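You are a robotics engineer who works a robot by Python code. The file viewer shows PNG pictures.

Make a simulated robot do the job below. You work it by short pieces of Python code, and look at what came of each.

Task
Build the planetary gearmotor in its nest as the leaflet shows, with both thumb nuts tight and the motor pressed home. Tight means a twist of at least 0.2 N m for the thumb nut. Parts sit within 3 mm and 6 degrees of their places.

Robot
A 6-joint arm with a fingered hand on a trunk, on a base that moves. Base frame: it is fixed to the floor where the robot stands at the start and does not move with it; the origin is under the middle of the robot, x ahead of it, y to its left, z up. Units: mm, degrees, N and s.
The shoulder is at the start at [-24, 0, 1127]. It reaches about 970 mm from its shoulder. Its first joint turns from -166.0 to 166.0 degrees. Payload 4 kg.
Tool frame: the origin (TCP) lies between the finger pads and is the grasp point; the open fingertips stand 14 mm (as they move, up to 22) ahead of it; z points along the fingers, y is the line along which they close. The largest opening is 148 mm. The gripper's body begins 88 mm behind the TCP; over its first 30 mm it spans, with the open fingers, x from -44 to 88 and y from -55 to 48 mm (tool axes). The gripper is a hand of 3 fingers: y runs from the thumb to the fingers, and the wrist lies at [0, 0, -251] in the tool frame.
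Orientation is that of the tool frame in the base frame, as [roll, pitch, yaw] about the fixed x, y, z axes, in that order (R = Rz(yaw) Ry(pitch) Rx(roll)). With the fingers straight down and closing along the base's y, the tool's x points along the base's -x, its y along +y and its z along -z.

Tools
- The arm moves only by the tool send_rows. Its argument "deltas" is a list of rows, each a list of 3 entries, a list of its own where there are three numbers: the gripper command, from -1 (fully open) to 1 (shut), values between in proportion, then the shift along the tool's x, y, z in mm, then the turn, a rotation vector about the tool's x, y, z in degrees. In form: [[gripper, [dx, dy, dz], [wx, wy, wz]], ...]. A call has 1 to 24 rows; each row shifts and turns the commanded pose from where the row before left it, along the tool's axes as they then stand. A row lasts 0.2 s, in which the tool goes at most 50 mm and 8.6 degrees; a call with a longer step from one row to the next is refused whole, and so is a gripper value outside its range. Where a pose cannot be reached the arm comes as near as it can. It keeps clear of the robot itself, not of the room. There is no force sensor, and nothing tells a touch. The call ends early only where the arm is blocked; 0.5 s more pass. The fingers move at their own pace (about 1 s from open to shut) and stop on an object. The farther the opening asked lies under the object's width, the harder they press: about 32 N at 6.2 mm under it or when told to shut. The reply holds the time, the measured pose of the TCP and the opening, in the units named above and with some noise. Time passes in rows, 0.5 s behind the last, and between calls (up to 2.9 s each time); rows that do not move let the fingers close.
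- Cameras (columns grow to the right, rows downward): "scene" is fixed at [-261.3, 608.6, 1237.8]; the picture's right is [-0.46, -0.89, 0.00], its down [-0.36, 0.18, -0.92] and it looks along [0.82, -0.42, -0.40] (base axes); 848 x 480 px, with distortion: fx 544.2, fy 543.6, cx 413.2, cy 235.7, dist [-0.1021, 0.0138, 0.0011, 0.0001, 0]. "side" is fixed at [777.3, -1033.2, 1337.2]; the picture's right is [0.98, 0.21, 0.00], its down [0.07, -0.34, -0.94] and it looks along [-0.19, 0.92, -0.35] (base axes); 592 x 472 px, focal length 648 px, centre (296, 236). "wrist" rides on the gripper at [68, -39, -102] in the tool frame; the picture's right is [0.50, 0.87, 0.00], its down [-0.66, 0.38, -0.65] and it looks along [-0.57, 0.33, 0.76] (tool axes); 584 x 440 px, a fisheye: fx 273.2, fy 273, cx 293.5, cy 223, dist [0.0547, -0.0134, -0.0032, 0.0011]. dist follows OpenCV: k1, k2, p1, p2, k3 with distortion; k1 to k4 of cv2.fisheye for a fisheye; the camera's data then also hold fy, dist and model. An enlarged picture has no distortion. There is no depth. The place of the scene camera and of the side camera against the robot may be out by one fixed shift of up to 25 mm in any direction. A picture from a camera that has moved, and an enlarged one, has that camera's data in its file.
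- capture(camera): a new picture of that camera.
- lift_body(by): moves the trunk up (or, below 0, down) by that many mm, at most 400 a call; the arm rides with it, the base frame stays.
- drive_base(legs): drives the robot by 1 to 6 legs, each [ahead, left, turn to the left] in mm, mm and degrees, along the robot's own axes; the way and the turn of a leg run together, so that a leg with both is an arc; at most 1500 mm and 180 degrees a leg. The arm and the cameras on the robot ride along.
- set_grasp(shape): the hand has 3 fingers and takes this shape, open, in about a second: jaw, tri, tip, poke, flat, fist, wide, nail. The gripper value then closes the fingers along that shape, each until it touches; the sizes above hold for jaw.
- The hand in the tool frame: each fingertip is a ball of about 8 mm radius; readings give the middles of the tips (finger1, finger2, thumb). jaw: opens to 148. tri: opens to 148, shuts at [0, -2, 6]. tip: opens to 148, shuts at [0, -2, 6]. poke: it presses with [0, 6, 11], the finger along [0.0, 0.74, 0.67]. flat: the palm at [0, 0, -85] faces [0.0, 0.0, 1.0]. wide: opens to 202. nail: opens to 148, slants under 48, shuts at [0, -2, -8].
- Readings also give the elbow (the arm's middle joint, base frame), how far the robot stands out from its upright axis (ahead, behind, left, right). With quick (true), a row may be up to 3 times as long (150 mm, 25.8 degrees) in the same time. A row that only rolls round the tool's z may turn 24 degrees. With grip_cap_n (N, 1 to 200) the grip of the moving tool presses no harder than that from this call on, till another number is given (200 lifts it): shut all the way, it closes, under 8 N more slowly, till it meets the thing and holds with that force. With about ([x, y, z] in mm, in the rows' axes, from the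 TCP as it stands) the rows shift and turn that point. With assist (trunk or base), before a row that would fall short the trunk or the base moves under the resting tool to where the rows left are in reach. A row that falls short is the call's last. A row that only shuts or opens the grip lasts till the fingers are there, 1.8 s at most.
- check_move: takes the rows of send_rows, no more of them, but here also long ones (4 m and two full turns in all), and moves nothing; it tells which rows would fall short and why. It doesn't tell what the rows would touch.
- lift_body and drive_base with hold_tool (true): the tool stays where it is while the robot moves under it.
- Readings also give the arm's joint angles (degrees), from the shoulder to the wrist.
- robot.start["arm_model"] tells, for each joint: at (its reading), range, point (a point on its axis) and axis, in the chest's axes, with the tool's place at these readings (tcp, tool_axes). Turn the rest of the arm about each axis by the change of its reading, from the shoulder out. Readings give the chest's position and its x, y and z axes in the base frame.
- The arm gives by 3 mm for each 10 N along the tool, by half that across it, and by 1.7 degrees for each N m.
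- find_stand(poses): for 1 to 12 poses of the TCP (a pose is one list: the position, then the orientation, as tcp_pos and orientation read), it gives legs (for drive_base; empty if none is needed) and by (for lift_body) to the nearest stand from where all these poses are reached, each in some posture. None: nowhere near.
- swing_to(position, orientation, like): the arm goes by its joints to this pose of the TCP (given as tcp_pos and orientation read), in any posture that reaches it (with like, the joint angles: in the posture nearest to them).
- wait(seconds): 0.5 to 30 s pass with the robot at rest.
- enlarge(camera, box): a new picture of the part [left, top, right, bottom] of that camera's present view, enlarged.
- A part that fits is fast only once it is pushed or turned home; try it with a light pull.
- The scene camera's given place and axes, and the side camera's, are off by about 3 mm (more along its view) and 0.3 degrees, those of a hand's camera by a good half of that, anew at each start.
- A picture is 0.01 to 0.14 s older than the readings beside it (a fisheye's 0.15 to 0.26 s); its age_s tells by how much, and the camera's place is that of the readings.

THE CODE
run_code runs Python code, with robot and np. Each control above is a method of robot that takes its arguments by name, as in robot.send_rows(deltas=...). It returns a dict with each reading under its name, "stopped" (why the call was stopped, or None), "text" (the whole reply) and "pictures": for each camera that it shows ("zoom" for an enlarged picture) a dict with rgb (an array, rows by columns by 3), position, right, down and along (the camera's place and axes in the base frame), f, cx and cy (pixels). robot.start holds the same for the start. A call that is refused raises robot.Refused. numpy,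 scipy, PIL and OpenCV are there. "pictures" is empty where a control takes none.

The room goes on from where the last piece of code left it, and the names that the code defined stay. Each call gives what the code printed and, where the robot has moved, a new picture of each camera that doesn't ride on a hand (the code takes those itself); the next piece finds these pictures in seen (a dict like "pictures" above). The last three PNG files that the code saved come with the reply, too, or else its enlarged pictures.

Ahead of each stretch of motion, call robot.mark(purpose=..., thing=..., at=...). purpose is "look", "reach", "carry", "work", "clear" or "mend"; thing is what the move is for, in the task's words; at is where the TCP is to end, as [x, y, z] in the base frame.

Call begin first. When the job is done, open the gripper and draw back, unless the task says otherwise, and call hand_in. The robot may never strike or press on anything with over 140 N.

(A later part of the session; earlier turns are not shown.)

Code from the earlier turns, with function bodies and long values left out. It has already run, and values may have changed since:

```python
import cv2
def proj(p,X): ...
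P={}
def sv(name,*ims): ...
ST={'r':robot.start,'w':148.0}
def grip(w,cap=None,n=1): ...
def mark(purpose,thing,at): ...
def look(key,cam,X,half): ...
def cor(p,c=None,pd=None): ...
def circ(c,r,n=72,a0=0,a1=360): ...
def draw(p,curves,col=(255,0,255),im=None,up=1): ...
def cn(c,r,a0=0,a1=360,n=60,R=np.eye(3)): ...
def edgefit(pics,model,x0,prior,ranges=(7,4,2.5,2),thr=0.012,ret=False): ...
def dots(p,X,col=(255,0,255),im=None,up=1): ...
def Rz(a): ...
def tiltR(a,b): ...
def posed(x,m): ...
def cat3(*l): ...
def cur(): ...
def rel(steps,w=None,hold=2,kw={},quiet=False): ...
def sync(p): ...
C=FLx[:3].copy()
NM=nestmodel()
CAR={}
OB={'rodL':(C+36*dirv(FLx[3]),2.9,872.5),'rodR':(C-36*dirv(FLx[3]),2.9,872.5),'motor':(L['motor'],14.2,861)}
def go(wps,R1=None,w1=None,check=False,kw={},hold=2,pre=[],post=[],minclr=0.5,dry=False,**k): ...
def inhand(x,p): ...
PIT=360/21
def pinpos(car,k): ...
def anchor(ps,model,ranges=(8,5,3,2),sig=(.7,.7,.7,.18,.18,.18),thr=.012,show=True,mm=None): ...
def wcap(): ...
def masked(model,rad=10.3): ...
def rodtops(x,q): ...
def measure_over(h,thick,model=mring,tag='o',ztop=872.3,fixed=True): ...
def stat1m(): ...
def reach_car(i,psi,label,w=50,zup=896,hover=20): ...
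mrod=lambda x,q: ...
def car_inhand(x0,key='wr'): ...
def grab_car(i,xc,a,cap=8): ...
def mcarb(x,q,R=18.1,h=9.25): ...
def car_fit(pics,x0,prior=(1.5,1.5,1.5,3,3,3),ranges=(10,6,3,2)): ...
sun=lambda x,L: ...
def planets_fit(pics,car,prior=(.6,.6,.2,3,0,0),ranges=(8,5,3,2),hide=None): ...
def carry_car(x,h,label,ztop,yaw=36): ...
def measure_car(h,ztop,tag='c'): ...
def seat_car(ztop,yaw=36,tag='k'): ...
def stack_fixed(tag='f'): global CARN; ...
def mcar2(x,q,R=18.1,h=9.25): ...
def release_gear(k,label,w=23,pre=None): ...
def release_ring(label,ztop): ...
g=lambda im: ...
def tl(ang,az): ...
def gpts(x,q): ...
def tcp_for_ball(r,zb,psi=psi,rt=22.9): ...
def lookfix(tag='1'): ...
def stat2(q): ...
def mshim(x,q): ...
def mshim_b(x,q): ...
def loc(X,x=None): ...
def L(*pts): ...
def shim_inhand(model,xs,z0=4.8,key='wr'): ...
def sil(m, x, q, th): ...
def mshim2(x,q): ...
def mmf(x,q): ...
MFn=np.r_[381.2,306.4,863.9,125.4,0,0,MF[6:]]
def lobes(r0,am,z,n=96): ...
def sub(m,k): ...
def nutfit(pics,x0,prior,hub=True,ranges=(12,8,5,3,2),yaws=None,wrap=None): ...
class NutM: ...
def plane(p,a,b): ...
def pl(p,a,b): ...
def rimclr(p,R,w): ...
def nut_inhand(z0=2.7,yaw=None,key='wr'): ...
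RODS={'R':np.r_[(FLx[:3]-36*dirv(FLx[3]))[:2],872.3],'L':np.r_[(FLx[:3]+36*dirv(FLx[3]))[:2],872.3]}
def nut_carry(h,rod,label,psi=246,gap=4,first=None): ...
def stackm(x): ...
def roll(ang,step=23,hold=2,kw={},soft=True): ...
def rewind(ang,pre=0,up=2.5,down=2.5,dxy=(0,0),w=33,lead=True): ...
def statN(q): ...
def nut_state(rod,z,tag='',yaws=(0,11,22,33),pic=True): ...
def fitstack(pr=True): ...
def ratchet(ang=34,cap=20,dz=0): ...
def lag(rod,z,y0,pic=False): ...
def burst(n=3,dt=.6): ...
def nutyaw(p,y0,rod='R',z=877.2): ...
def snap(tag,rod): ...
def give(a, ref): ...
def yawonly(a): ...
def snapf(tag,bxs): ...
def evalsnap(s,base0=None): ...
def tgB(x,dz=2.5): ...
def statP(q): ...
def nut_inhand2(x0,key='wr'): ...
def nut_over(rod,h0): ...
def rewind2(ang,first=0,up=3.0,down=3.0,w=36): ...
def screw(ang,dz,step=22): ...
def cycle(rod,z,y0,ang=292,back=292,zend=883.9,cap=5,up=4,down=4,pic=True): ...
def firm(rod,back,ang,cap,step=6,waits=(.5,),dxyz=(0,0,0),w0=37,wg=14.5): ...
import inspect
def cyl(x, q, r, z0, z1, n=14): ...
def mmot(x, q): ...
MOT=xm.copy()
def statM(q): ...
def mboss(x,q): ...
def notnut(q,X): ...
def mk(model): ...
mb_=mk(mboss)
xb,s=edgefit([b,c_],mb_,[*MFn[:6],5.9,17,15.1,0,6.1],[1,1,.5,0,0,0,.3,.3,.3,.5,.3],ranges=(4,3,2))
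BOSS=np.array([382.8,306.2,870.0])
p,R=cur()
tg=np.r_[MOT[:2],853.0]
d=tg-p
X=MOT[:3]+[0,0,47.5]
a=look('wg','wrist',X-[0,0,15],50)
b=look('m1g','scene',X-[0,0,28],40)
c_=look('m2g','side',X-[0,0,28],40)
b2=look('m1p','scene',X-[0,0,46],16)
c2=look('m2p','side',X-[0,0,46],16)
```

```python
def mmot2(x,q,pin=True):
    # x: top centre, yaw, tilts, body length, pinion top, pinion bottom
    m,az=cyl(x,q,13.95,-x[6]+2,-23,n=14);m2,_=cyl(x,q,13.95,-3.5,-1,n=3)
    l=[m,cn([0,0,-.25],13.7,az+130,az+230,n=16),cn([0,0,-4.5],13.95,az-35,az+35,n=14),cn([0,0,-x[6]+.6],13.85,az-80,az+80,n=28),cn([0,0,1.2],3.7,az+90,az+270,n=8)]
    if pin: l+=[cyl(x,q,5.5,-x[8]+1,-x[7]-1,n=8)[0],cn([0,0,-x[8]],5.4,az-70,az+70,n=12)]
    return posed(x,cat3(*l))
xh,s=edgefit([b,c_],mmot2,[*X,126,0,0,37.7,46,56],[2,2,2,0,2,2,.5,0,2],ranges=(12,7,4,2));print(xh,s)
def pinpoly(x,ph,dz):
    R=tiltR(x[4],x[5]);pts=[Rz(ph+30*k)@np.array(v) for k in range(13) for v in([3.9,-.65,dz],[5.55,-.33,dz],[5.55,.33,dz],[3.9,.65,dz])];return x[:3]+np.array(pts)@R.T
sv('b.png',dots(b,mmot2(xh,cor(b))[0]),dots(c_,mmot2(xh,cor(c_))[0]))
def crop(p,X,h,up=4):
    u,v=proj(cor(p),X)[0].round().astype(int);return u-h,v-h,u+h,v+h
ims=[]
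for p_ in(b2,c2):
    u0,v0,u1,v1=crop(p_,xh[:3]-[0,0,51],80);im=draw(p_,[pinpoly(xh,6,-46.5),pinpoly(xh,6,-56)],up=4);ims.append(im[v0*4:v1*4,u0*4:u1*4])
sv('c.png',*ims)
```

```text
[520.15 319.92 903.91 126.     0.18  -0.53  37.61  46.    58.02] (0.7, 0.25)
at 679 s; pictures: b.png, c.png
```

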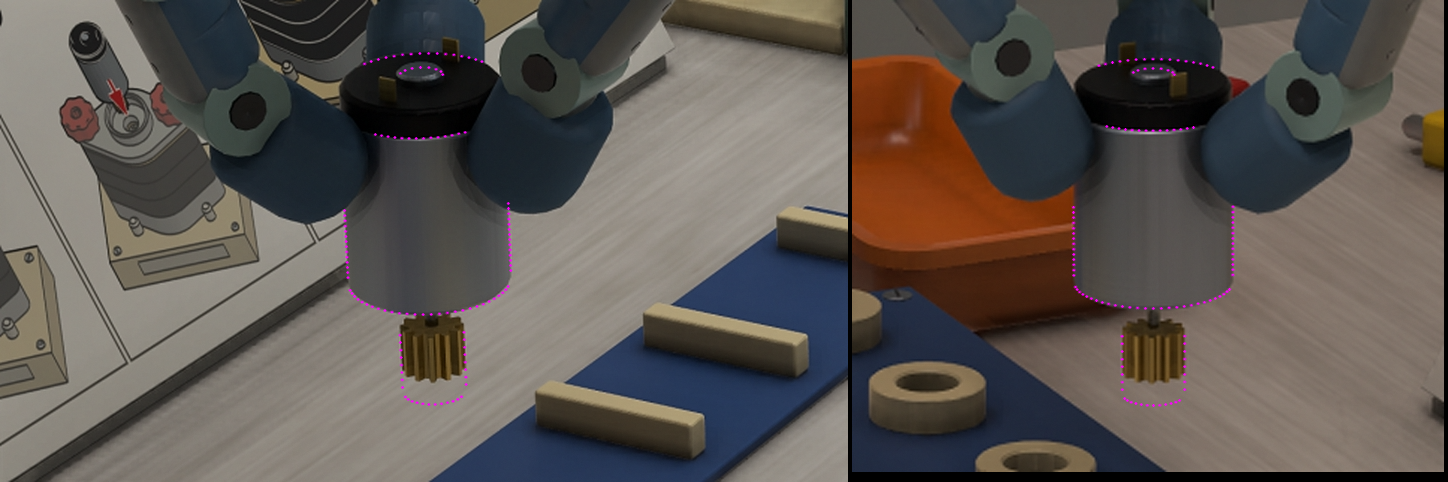

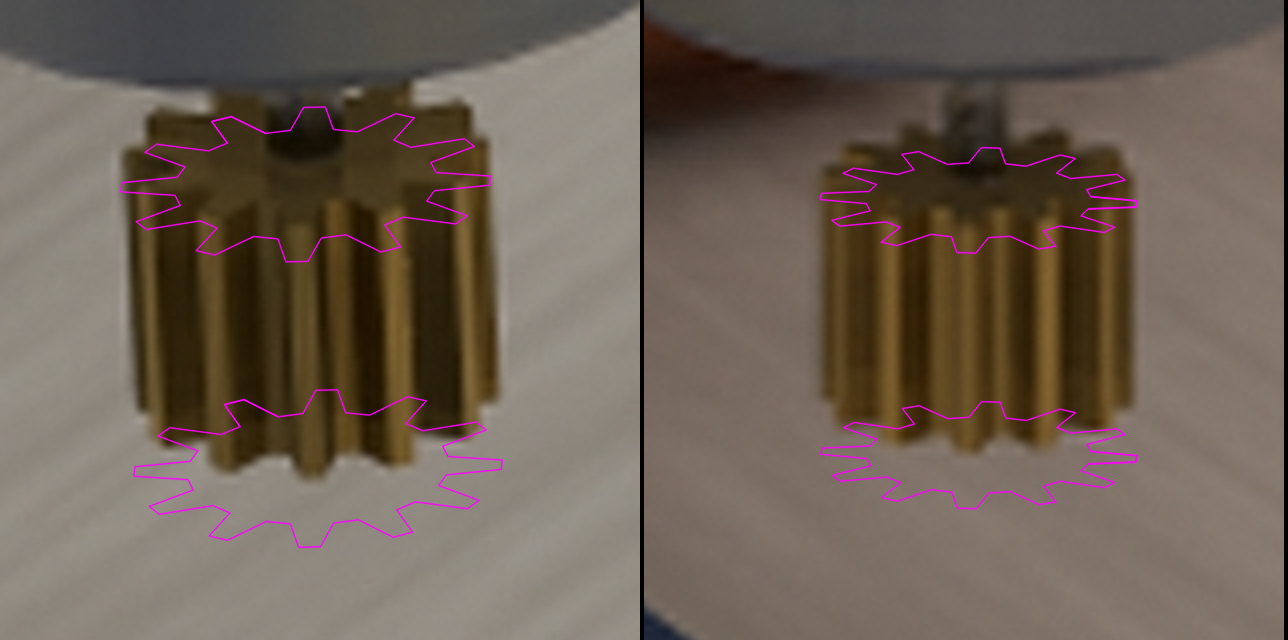

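```python
wcap();aa=look('wa','wrist',[*C[:2],850],70);ah=look('wh','wrist',[*BOSS[:2],862],16)
print(aa['position'],ah['position'],P['hw']['position'])
sv('a.png',aa['rgb'],ah['rgb']);sv('b.png',P['hw']['rgb'])
print(CAR if 'CAR' in globals() else None); print([ (k,globals()[k]) for k in ('SUNC','FLx','PIT','car3','xc3','car') if k in globals()])
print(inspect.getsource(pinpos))
```

```text
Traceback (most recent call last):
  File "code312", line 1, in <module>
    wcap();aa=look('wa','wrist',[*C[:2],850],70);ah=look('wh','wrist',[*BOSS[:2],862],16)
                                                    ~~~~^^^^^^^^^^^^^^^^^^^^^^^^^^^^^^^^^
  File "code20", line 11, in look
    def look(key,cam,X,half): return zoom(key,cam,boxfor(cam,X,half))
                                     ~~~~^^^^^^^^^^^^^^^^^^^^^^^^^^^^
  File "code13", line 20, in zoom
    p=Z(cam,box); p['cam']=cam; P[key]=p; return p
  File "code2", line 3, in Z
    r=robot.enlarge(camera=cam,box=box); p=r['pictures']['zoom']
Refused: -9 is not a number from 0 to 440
at 679 s; pictures: 2212_zoom.png
```

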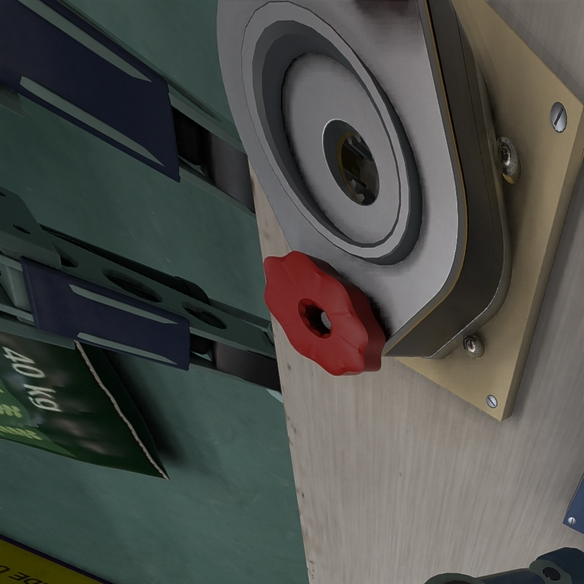

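```python
p,R=cur()
go([np.r_[p[:2]+[-12,-1],926],np.r_[436,311.7,931]],R,rad=[20],v=26,acc=7)
wcap();aa=look('wa','wrist',[*C[:2],850],70);ah=look('wh','wrist',[*BOSS[:2],862],18)
print(ah['position'])
sv('a.png',aa['rgb'],ah['rgb'])
print([ (k,globals()[k]) for k in ('SUNC','FLx','PIT') if k in globals()])
```

```text
clearance {}
10 rows; t 681.3 cmd [436.  311.7 931. ] 126.0 read-cmd [ 2.6 -0.4  0. ] [ 0.14 -0.18 -0.01] w 23.7 tips [[15.9, 8.6, 6.3], [-17.3, 9.3, 5.3], [-0.1, -19.3, 6.0]] q7 18.5
[ 367.   342.4 1033.6]
[('SUNC', array([381.4, 306.8])), ('FLx', array([380.9 , 306.7 , 816.82, 125.6 ,  -0.23,  -0.05])), ('PIT', 17.142857142857142)]
at 681 s; pictures: scene, side, a.png
```

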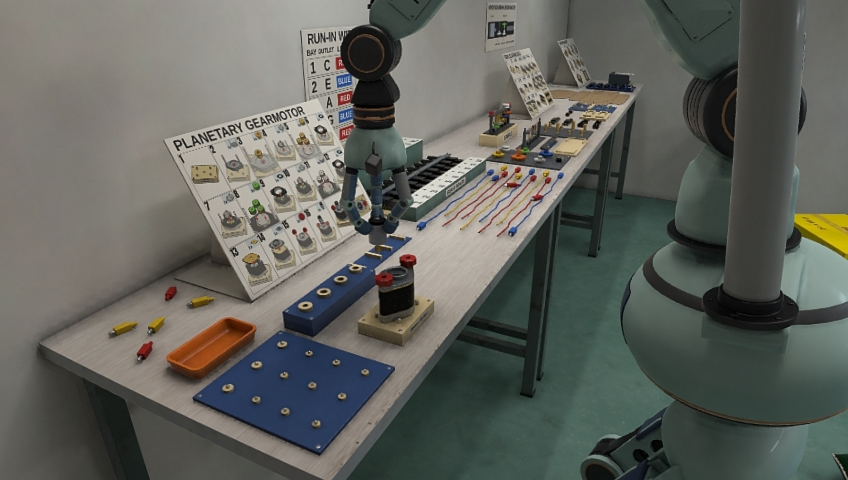

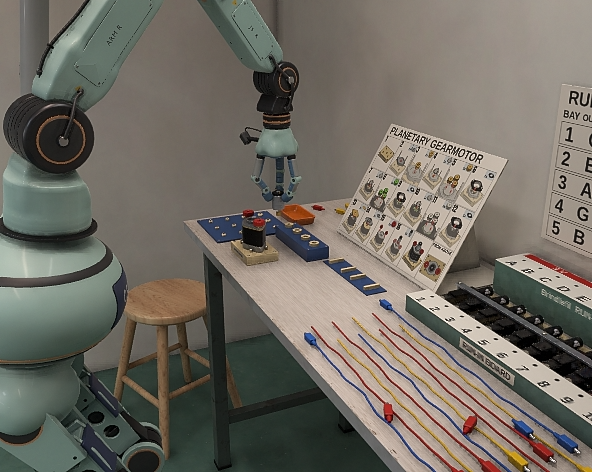

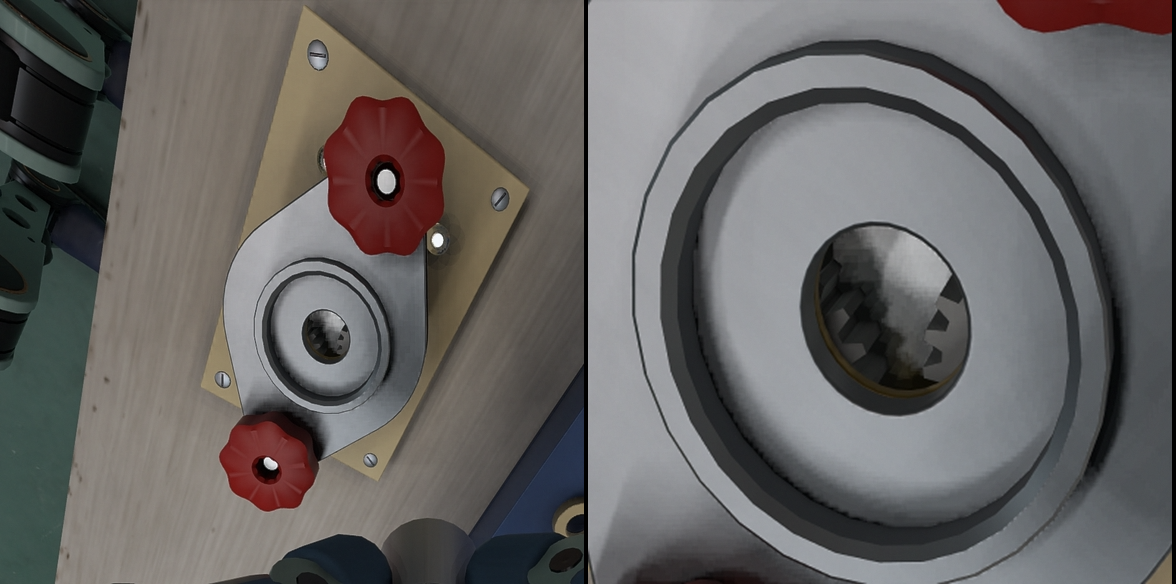

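```python
print(len(NM[0]))
t,R=anchor(aa,statN,ranges=(10,6,3,2));ST['true']=(t,R);print(t)
def mb2_(x,q):
    az=np.degrees(np.arctan2(*(q['position']-x[:3])[1::-1]))-x[3]
    return posed(x,cat3(cn([0,0,6],x[6],n=48),cn([0,0,6],x[7],n=48),cn([0,0,x[9]],x[8],n=32)))
xb2,s=edgefit([ah],mb2_,[*MFn[:6],16.8,14.9,6.1,0],[1,1,0,0,0,0,.4,.4,.3,1],ranges=(14,8,4,2));print(xb2,s)
def recti(p,c,z,half=8,px=40):
    g=np.arange(-half,half,1/px);U,V=np.meshgrid(g,-g);X=np.c_[c[0]+U.ravel(),c[1]+V.ravel(),np.full(U.size,z)]
    uv=proj(cor(p),X).reshape(*U.shape,2).astype(np.float32);return cv2.remap(p['rgb'],uv[...,0],uv[...,1],cv2.INTER_CUBIC)
im=recti(ah,xb2,857.0);im=np.clip(im.astype(float)*1.9,0,255).astype(np.uint8)
sv('a.png',dots(aa,statN(cor(aa))[0]),dots(ah,mb2_(xb2,cor(ah))[0]));sv('b.png',im)
```

```text
176
anchor: n 405 in 0.71 true-cmd [ 2.45 -0.66 -0.67] [ 0.07 -0.28  0.11]
[438.45 311.04 930.33]
[382.99 306.2  863.9  124.66   0.     0.    16.47  14.64   6.37   1.84] (0.47, 0.19)
at 681 s; pictures: a.png, b.png
```

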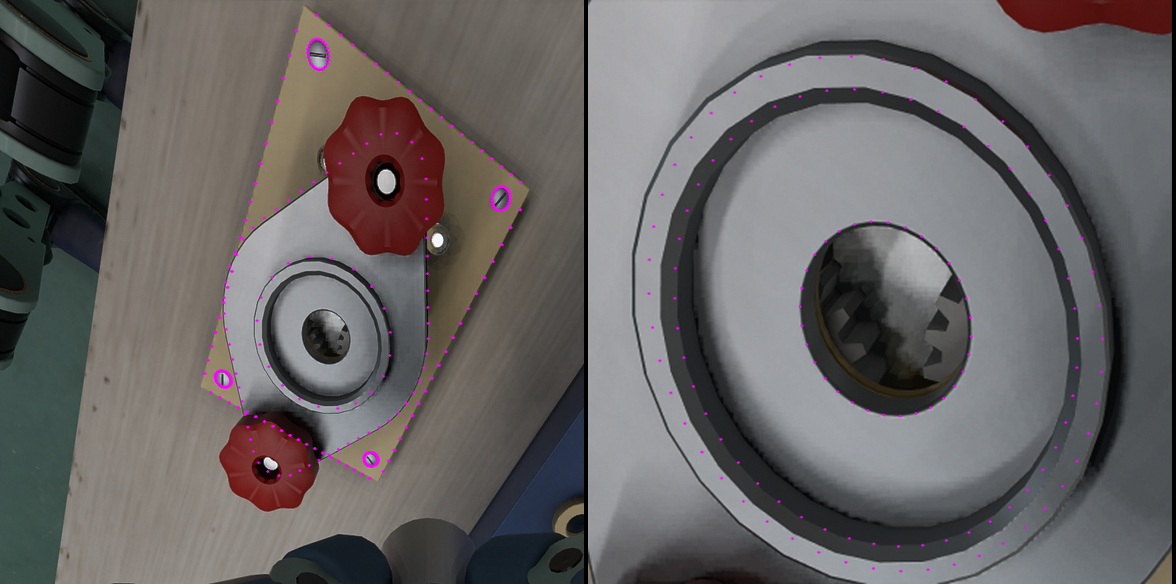

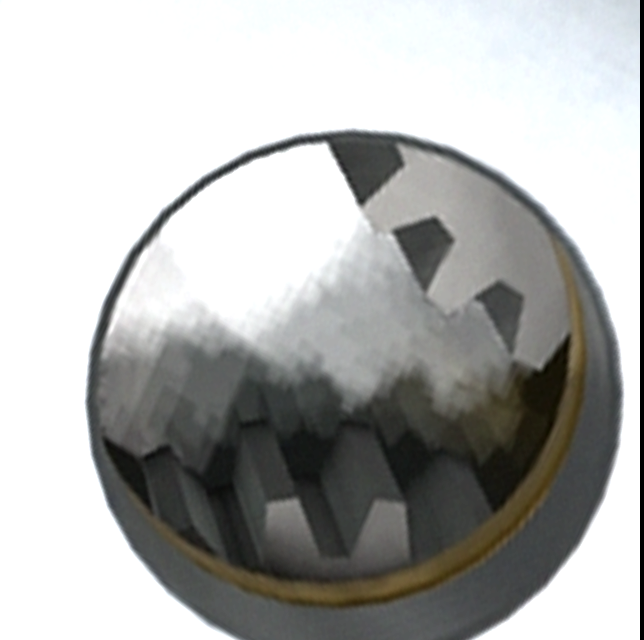

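```python
az_=look('wh2','wrist',[*BOSS[:2],861],9)
xb2,s=edgefit([ah],mb2_,[382.8,306.0,863.9,124.66,0,0,17.0,15.2,6.35,0],[1,1,0,0,0,0,.4,.4,.3,0],ranges=(7,4,2));print(xb2,s)
im1=recti(ah,xb2,869.9,half=20,px=16);im2=recti(az_,xb2,863.9,half=8,px=40);im3=recti(az_,xb2,857.3,half=8,px=40)
im3=np.clip(255*(im3/255.)**.6,0,255).astype(np.uint8)
for im,px,rs in((im1,16,(15.2,17)),(im2,40,(6.35,)),(im3,40,(4.1,5.55))):
    for r in rs: cv2.circle(im,(320,320),int(r*px),(255,0,255),1,cv2.LINE_AA)
sv('a.png',im1,im2);sv('b.png',im3,az_['rgb'])
```

```text
[383.29 305.57 863.9  124.66   0.     0.    17.11  15.3    6.43   0.  ] (0.8, 0.3)
at 681 s; pictures: a.png, b.png
```

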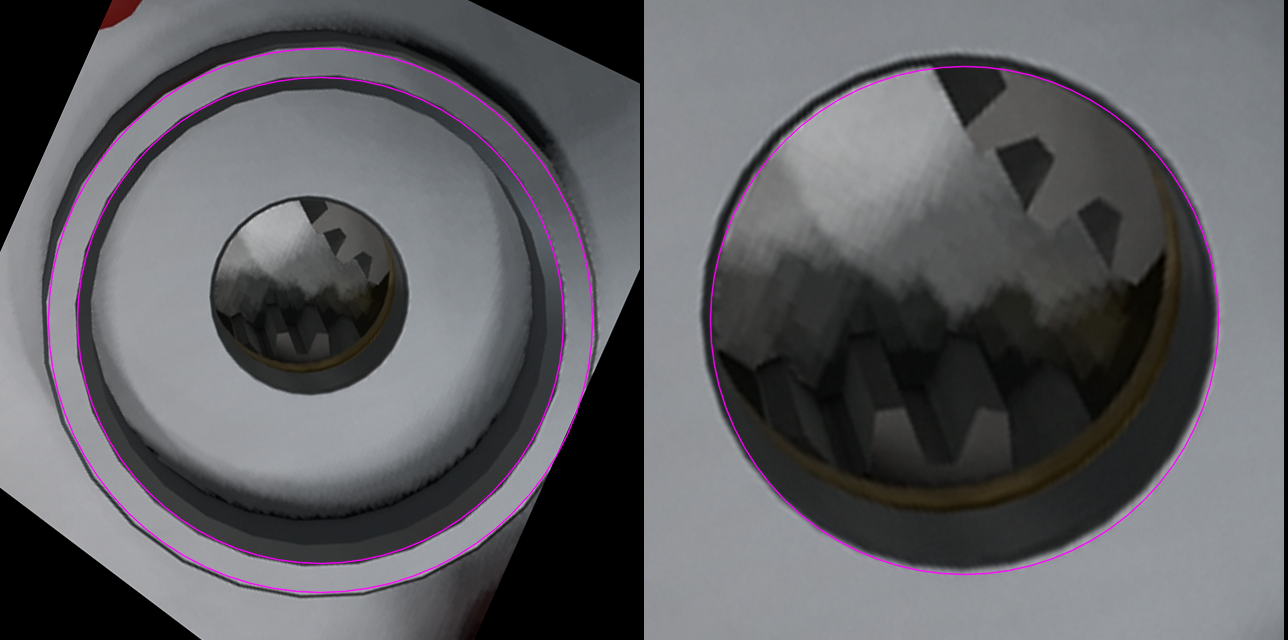

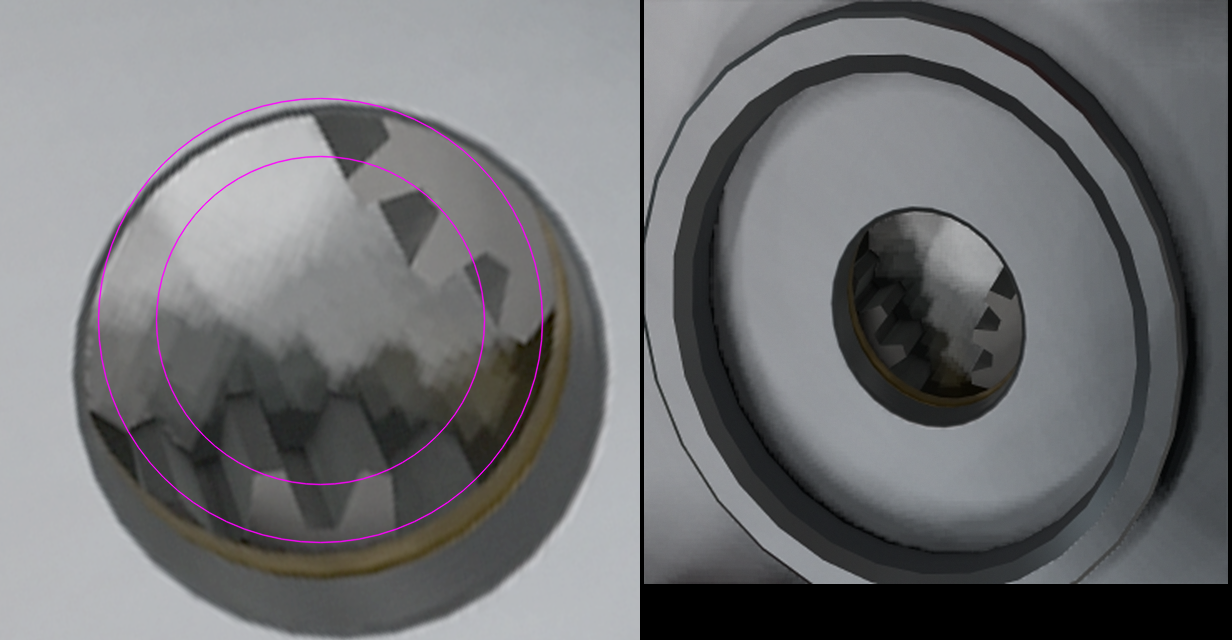

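```python
from scipy.optimize import least_squares
def mm_(u,v): return np.array([(u-320)/40,(320-v)/40])
im3=recti(az_,xb2,857.3,half=8,px=80);im3=np.clip(255*(im3/255.)**.7,0,255).astype(np.uint8)
o=im3.copy()
for k in range(0,1280,80): cv2.line(o,(k,0),(k,1280),(0,255,255),1);cv2.line(o,(0,k),(1280,k),(0,255,255),1)
im3=cv2.addWeighted(im3,.85,o,.15,0)
sv('a.png',im3[160:1200,160:1200])
```

```text
at 681 s; pictures: a.png
```

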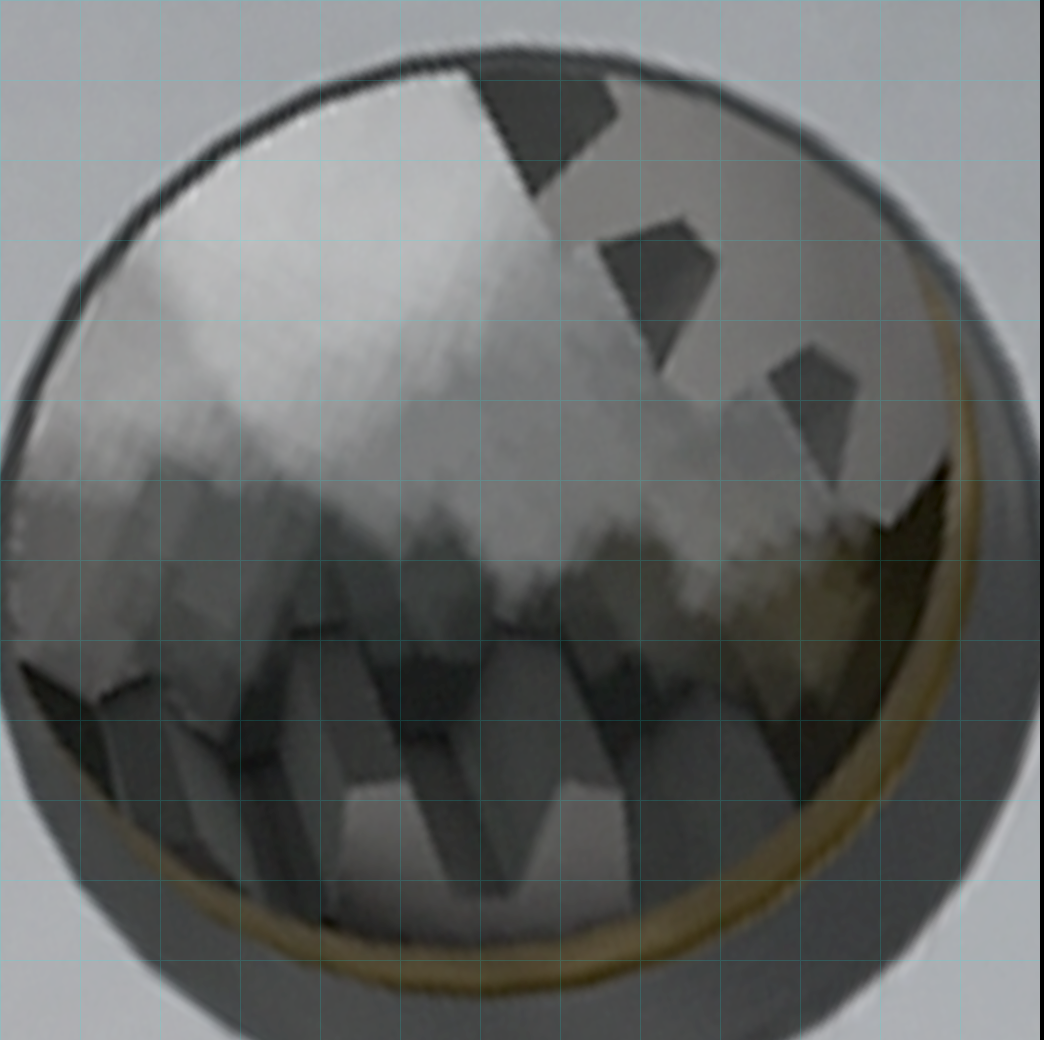

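```python
def M(u,v): return np.array([(u-480)/80,(480-v)/80])
# (pixel, tooth index, root/tip, side)  side +1 = counter-clockwise flank
A=[((618,112),0,0,-1),((682,220),0,0,1),((718,262),1,0,-1),((812,346),1,0,1),((858,382),2,0,-1),((533,197),0,1,-1),((660,372),1,1,-1),((715,410),1,1,1),((835,492),2,1,-1),((890,525),2,1,1)]
B=[((622,790),0,1,-1),((566,784),0,1,1),((408,782),1,1,-1),((348,790),1,1,1),((510,893),0,0,1),((455,893),1,0,-1)]
def gp(c,ph,k,tp,sg,sh): return c+(Rz(ph+k*PIT)@np.array([[sh[0],sg*sh[1],0],[sh[2],sg*sh[3],0]][tp]))[:2]
def res(y):
    sh=y[6:10]
    return np.concatenate([gp(y[0:2],y[2],k,tp,sg,sh)-M(*u) for u,k,tp,sg in A]+[gp(y[3:5],y[5],k,tp,sg,sh)-M(*u) for u,k,tp,sg in B]+[(sh-[7.5,.78,9.05,.41])*[1,.3,1,.3]])
s=least_squares(res,[9,8,215,0,-13,81,7.5,.78,9.05,.41]);y=s.x;print(y,np.abs(s.fun).max())
Ac,Bc=y[:2],y[3:5];d=Ac-Bc;print('AB',np.linalg.norm(d));u=d/np.linalg.norm(d);cc=(Ac+Bc)/2+6.6*np.array([-u[1],u[0]]);print('centre',cc,'pin az',np.degrees(np.arctan2(*(Ac-cc)[::-1])))
```

```text
[  8.63   7.78 210.6   -0.02 -12.74  80.85   7.54   0.78   9.01   0.39] 0.08044141851783504
AB 22.261490331783143
centre [-1.78  0.08] pin az 36.46997480322672
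at 681 s; pictures: none, as the robot has not moved
```

```python
def mmot3(x,q,pin=True,zmin=-99):
    m,az=cyl(x,q,13.95,-35.5,-23,n=14)
    l=[m,cn([0,0,-.25],13.7,az+130,az+230,n=16),cn([0,0,-4.5],13.95,az-35,az+35,n=14),cn([0,0,-37.05],13.85,az-80,az+80,n=28),cn([0,0,2.0],3.5,az+100,az+260,n=8)]
    if pin: l+=[cyl(x,q,5.42,-53,-46,n=12)[0]]
    return posed(x,cat3(*l))
def motfit(x0,pin=True,tag='',prior=(2,2,2,0,2,2),ranges=(12,7,4,2),mask=True,half=42):
    X=np.array(x0[:3])-[0,0,30];b=look('ms'+tag,'scene',X,half);c_=look('md'+tag,'side',X,half)
    mod=lambda x,q:mmot3(x,q,pin)
    mm=mk(mod) if mask else mod
    x,s=edgefit([b,c_],mm,x0,prior,ranges=ranges);ax=tiltR(x[4],x[5])[:,2]
    print('motor',x,s,'body bottom',x[:3]-37.8*ax,'pinion bottom',x[:3]-53.8*ax)
    sv('b.png',dots(b,mm(x,cor(b))[0]),dots(c_,mm(x,cor(c_))[0]));return x,b,c_
t,R=ST['true'];xh,b,c_=motfit([*(t+[0,0,3]),126,0,-.5])
H=inhand(xh,aa);print(H[0],xh[:3]-t)
```

```text
motor [438.49 310.59 934.28 126.     0.2   -0.4 ] (0.81, 0.35) body bottom [438.75 310.72 896.48] pinion bottom [438.86 310.78 880.48]
[-0.38 -0.21 -3.95] [ 0.04 -0.45  3.95]
at 681 s; pictures: b.png
```

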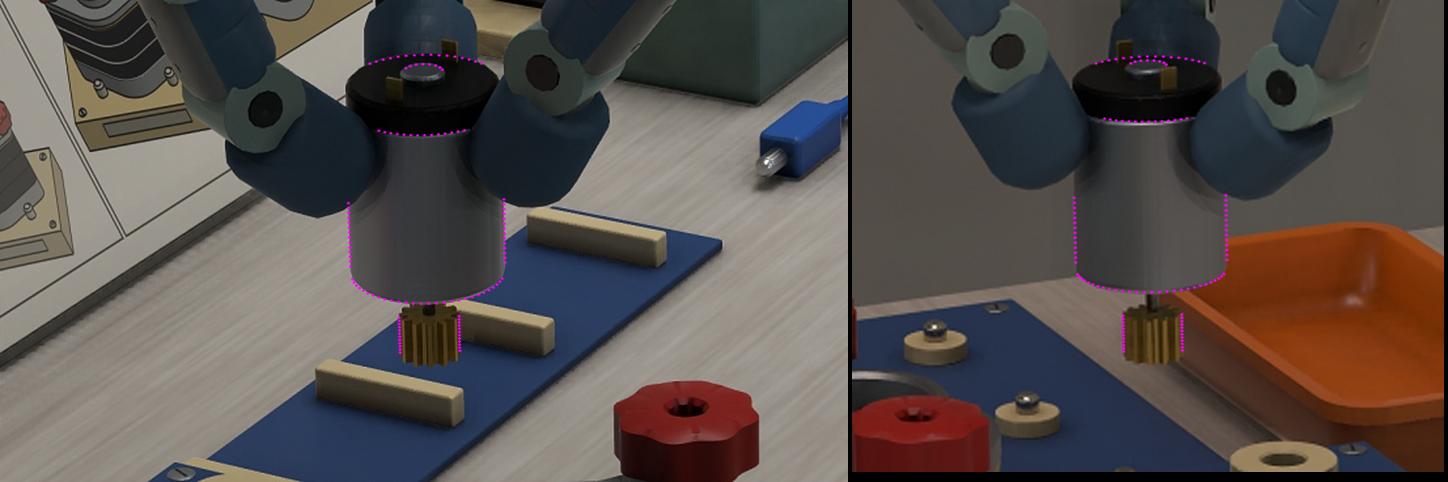

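```python
BOSS=np.array([383.05,305.9,870.0])
p,R=cur();d=np.r_[382.9,305.9,872.0]-np.array([438.86,310.78,880.48])
go([p+[d[0]+4,d[1]+.3,-1],p+d],Rz(3.5)@R,rad=[6],v=20,acc=5,rs=(0,6))
xh,b,c_=motfit([382.9,305.9,872+53.8,129.5,.2,-.4])
wcap();aa=look('wa','wrist',[*C[:2],850],70);sv('a.png',aa['rgb'])
```

```text
clearance {}
9 rows; t 683.4 cmd [380.04 306.82 922.52] 129.5 read-cmd [ 1.56  0.88 -1.82] [ 0.01 -0.16 -0.41] w 23.2 tips [[15.9, 8.6, 6.3], [-17.7, 10.1, 5.7], [-0.1, -19.3, 6.0]] q7 22.7
motor [382.1  307.08 924.55 129.5   -0.44  -0.54] (0.74, 0.43) body bottom [382.46 306.79 886.75] pinion bottom [382.61 306.66 870.75]
at 683 s; pictures: scene, side, b.png, a.png
```

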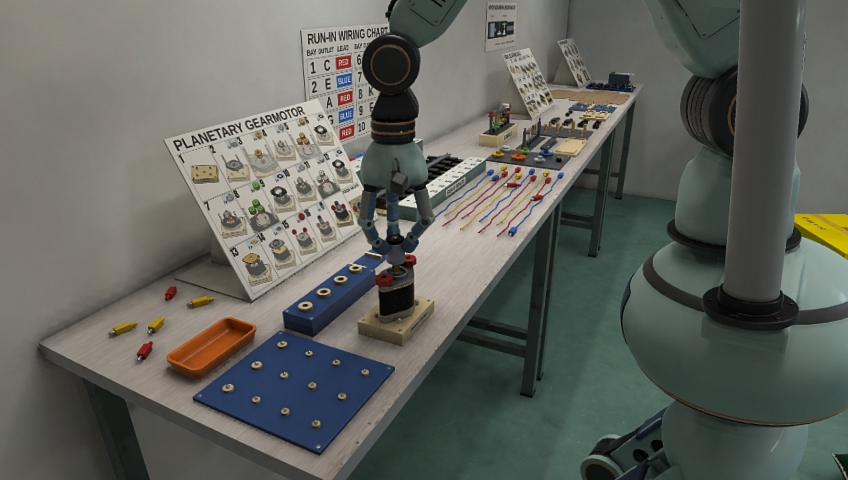

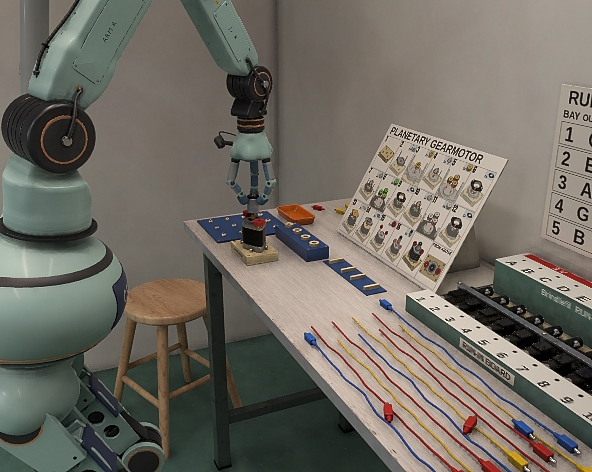

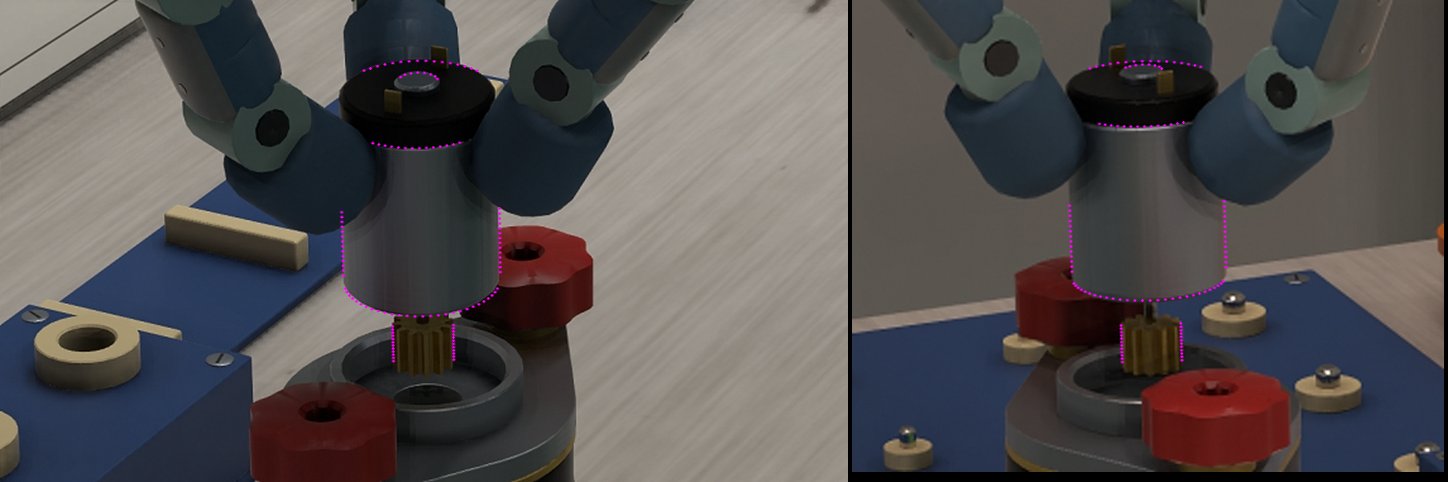

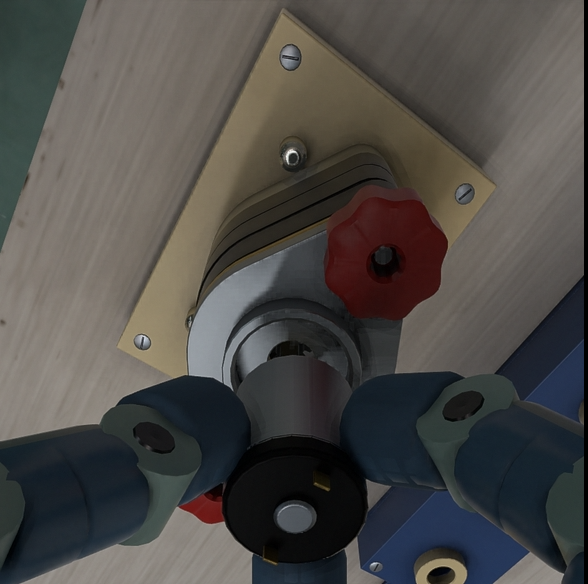

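```python
rel([(0.1,-.6,-1.5),(0.05,-.3,-2),(0,0,-1.2)],hold=2)
xh,b,c_=motfit([382.4,306.2,866+53.8,129.5,-.4,-.5],pin=False,ranges=(8,5,3,2))
b2=look('m1p','scene',[383,306,870],18);c2=look('m2p','side',[383,306,870],18)
cv=[circ([383.05,305.9,863.9],6.35),circ([383.05,305.9,870],15.25),circ([383.05,305.9,870],17.15)]
sv('c.png',draw(b2,cv,(0,255,0)),draw(c2,cv,(0,255,0)));sv('a.png',b2['rgb'],c2['rgb'])
```

```text
t 684.5 cmd [380.19 305.92 917.82] 129.5 read-cmd [ 1.31  2.48 -1.52] [ 0.01 -0.16 -0.41] w 23.2 tips [[15.9, 8.6, 6.3], [-17.7, 10.1, 5.7], [-0.1, -19.3, 6.0]] q7 22.8
motor [381.65 306.33 919.83 129.5   -0.38  -0.72] (0.71, 0.48) body bottom [382.13 306.08 882.03] pinion bottom [382.33 305.97 866.03]
at 685 s; pictures: scene, side, b.png, c.png, a.png
```

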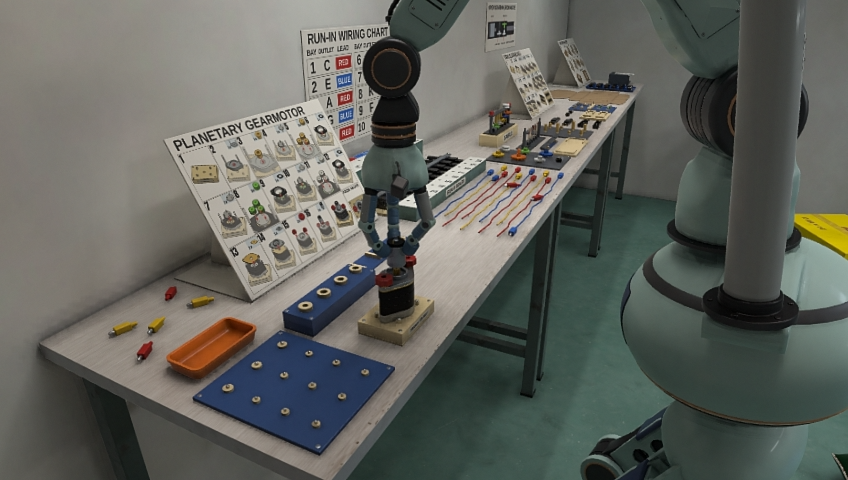

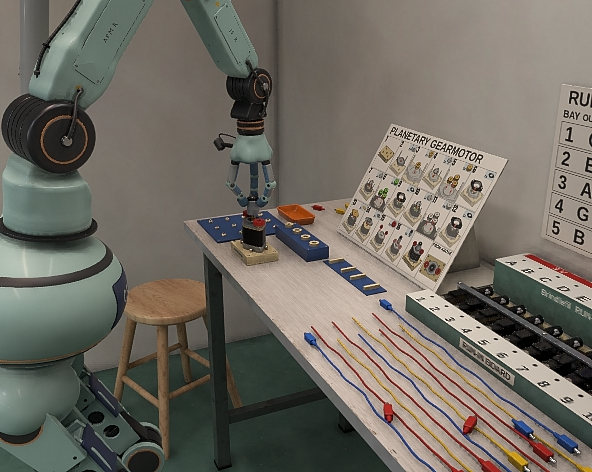

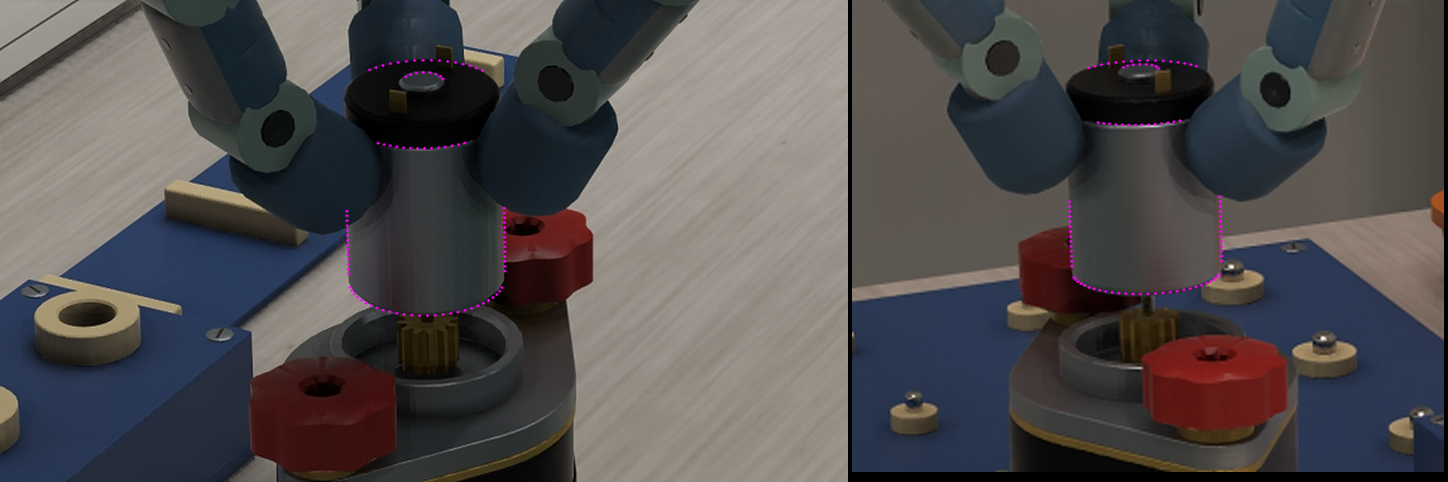

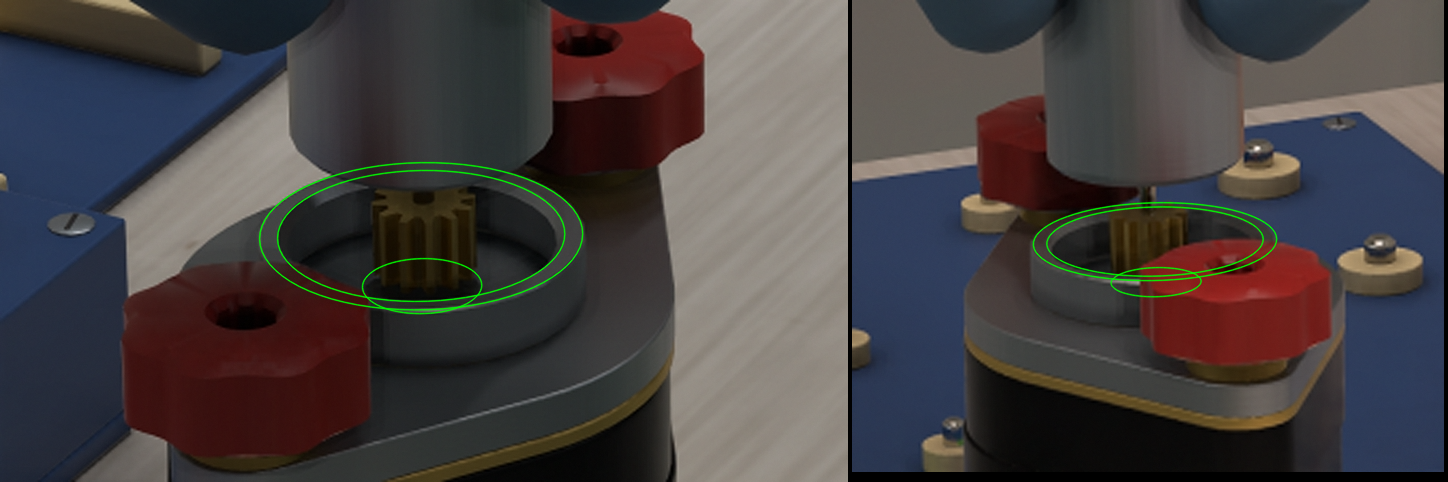

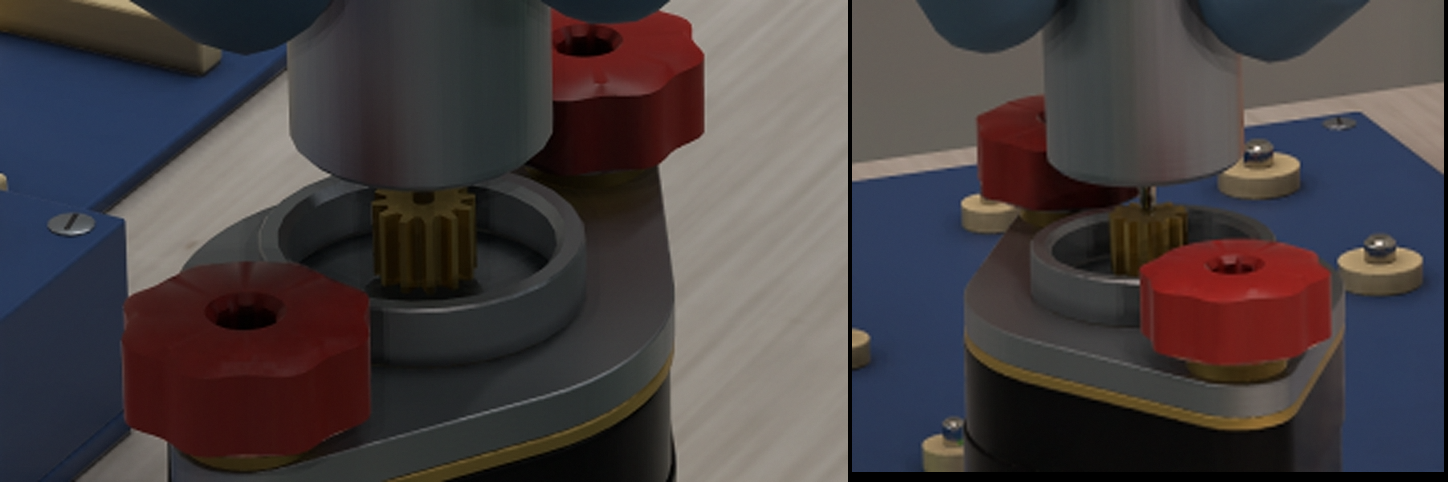

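```python
rel([(0.1,0,-1.5),(0.05,0,-1.8),(0,0,-1.7)],hold=2)
xh,b,c_=motfit([381.8,306.2,861+53.8,129.5,-.4,-.6],pin=False,ranges=(8,5,3,2))
b2=look('m1p','scene',[383,306,870],18);c2=look('m2p','side',[383,306,870],18)
sv('a.png',b2['rgb'],c2['rgb'])
```

```text
t 685.6 cmd [380.34 305.92 912.82] 129.5 read-cmd [0.06 0.78 0.88] [ 0.01 -0.16 -0.41] w 23.3 tips [[15.9, 8.6, 6.3], [-18.4, 10.1, 4.8], [-0.1, -19.3, 6.0]] q7 22.9
motor [381.24 305.14 915.74 129.5    0.    -0.86] (0.76, 0.38) body bottom [381.81 305.15 877.94] pinion bottom [382.05 305.15 861.95]
at 686 s; pictures: scene, side, b.png, a.png
```

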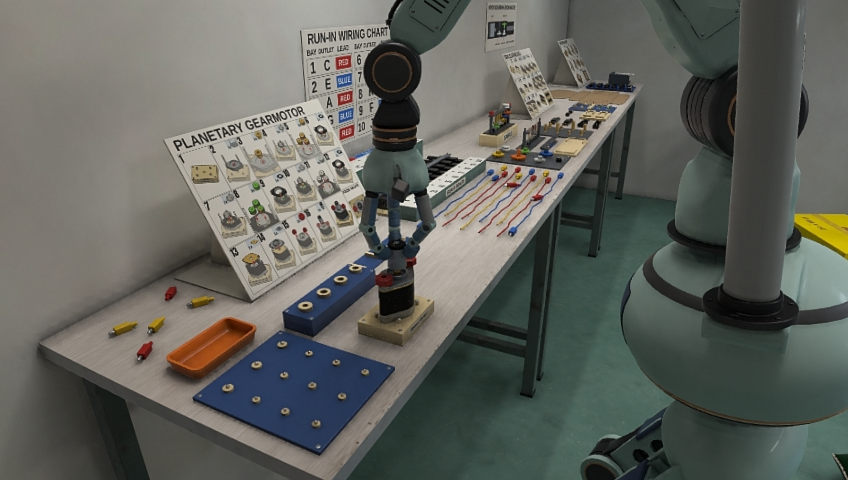

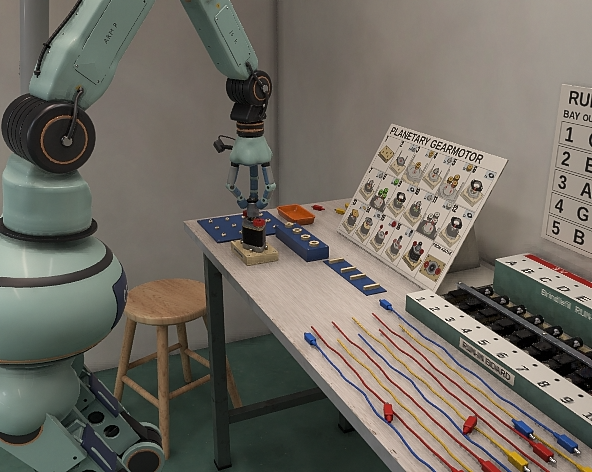

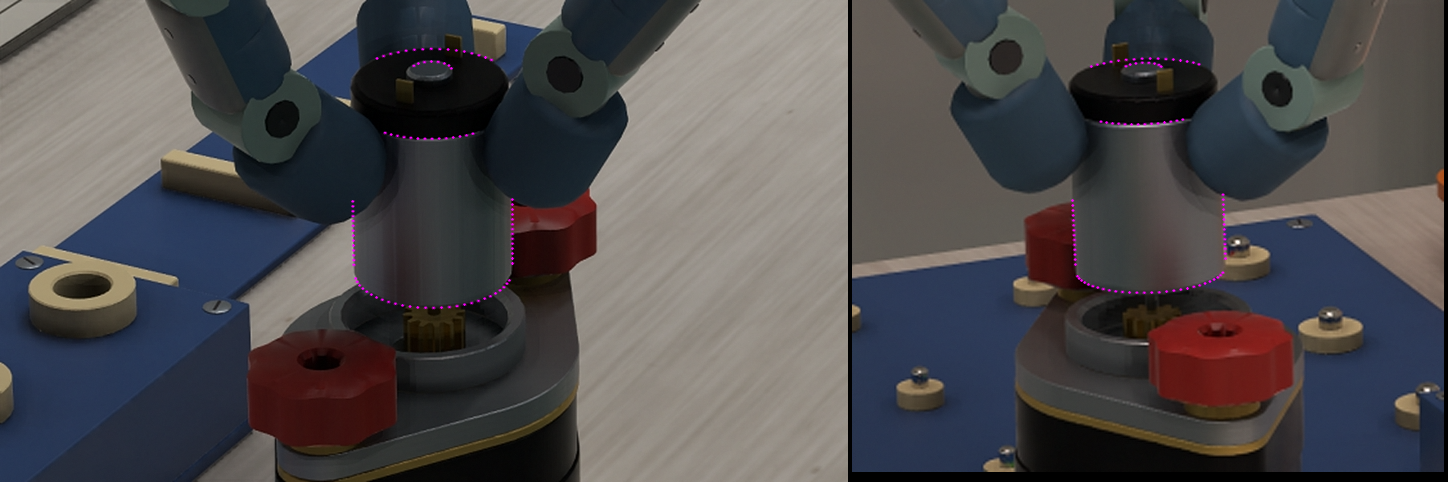

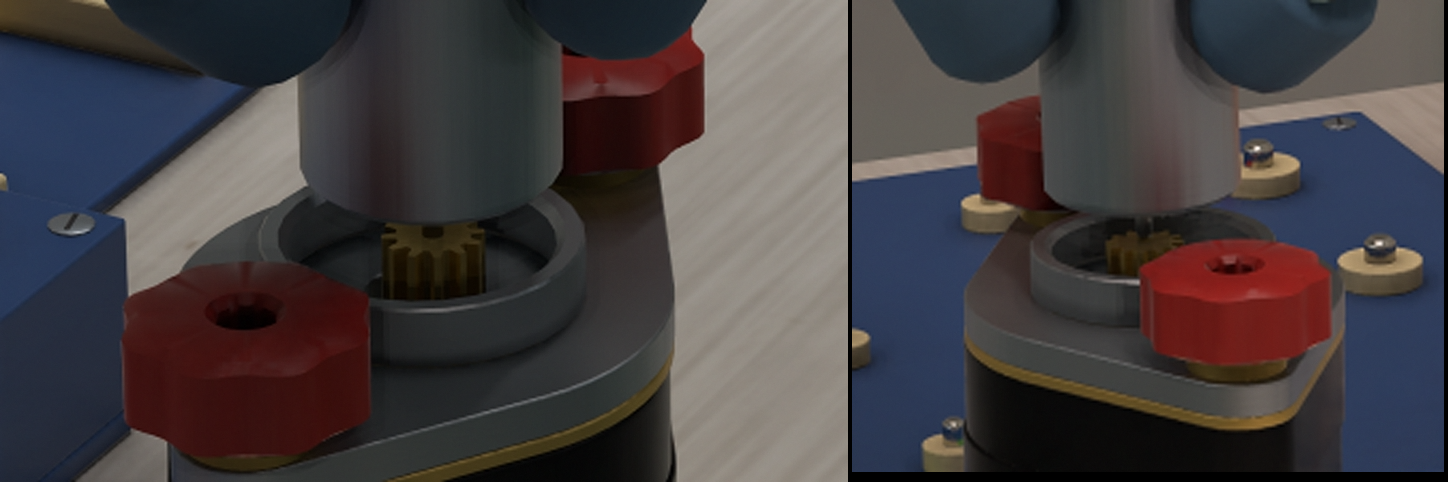

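```python
rel([(0.35,0.35,-1.2),(0.2,0.15,-1.8),(0,0,-1.8),(0,0,-1.6)],hold=2)
xh,b,c_=motfit([381.8,305.6,855.5+53.8,129.5,0,-.8],pin=False,ranges=(10,6,3,2))
b2=look('m1p','scene',[383,306,870],18);c2=look('m2p','side',[383,306,870],18)
sv('a.png',b2['rgb'],c2['rgb'])
```

```text
t 686.9 cmd [380.89 306.42 906.42] 129.5 read-cmd [ 0.11 -0.22 -1.32] [ 0.01 -0.16 -0.41] w 23.3 tips [[15.2, 8.9, 5.4], [-18.4, 10.1, 4.8], [-0.1, -19.3, 6.0]] q7 22.9
motor [382.16 305.59 909.08 129.5    0.03  -0.63] (0.72, 0.4) body bottom [382.58 305.61 871.28] pinion bottom [382.75 305.62 855.28]
at 687 s; pictures: scene, side, b.png, a.png
```

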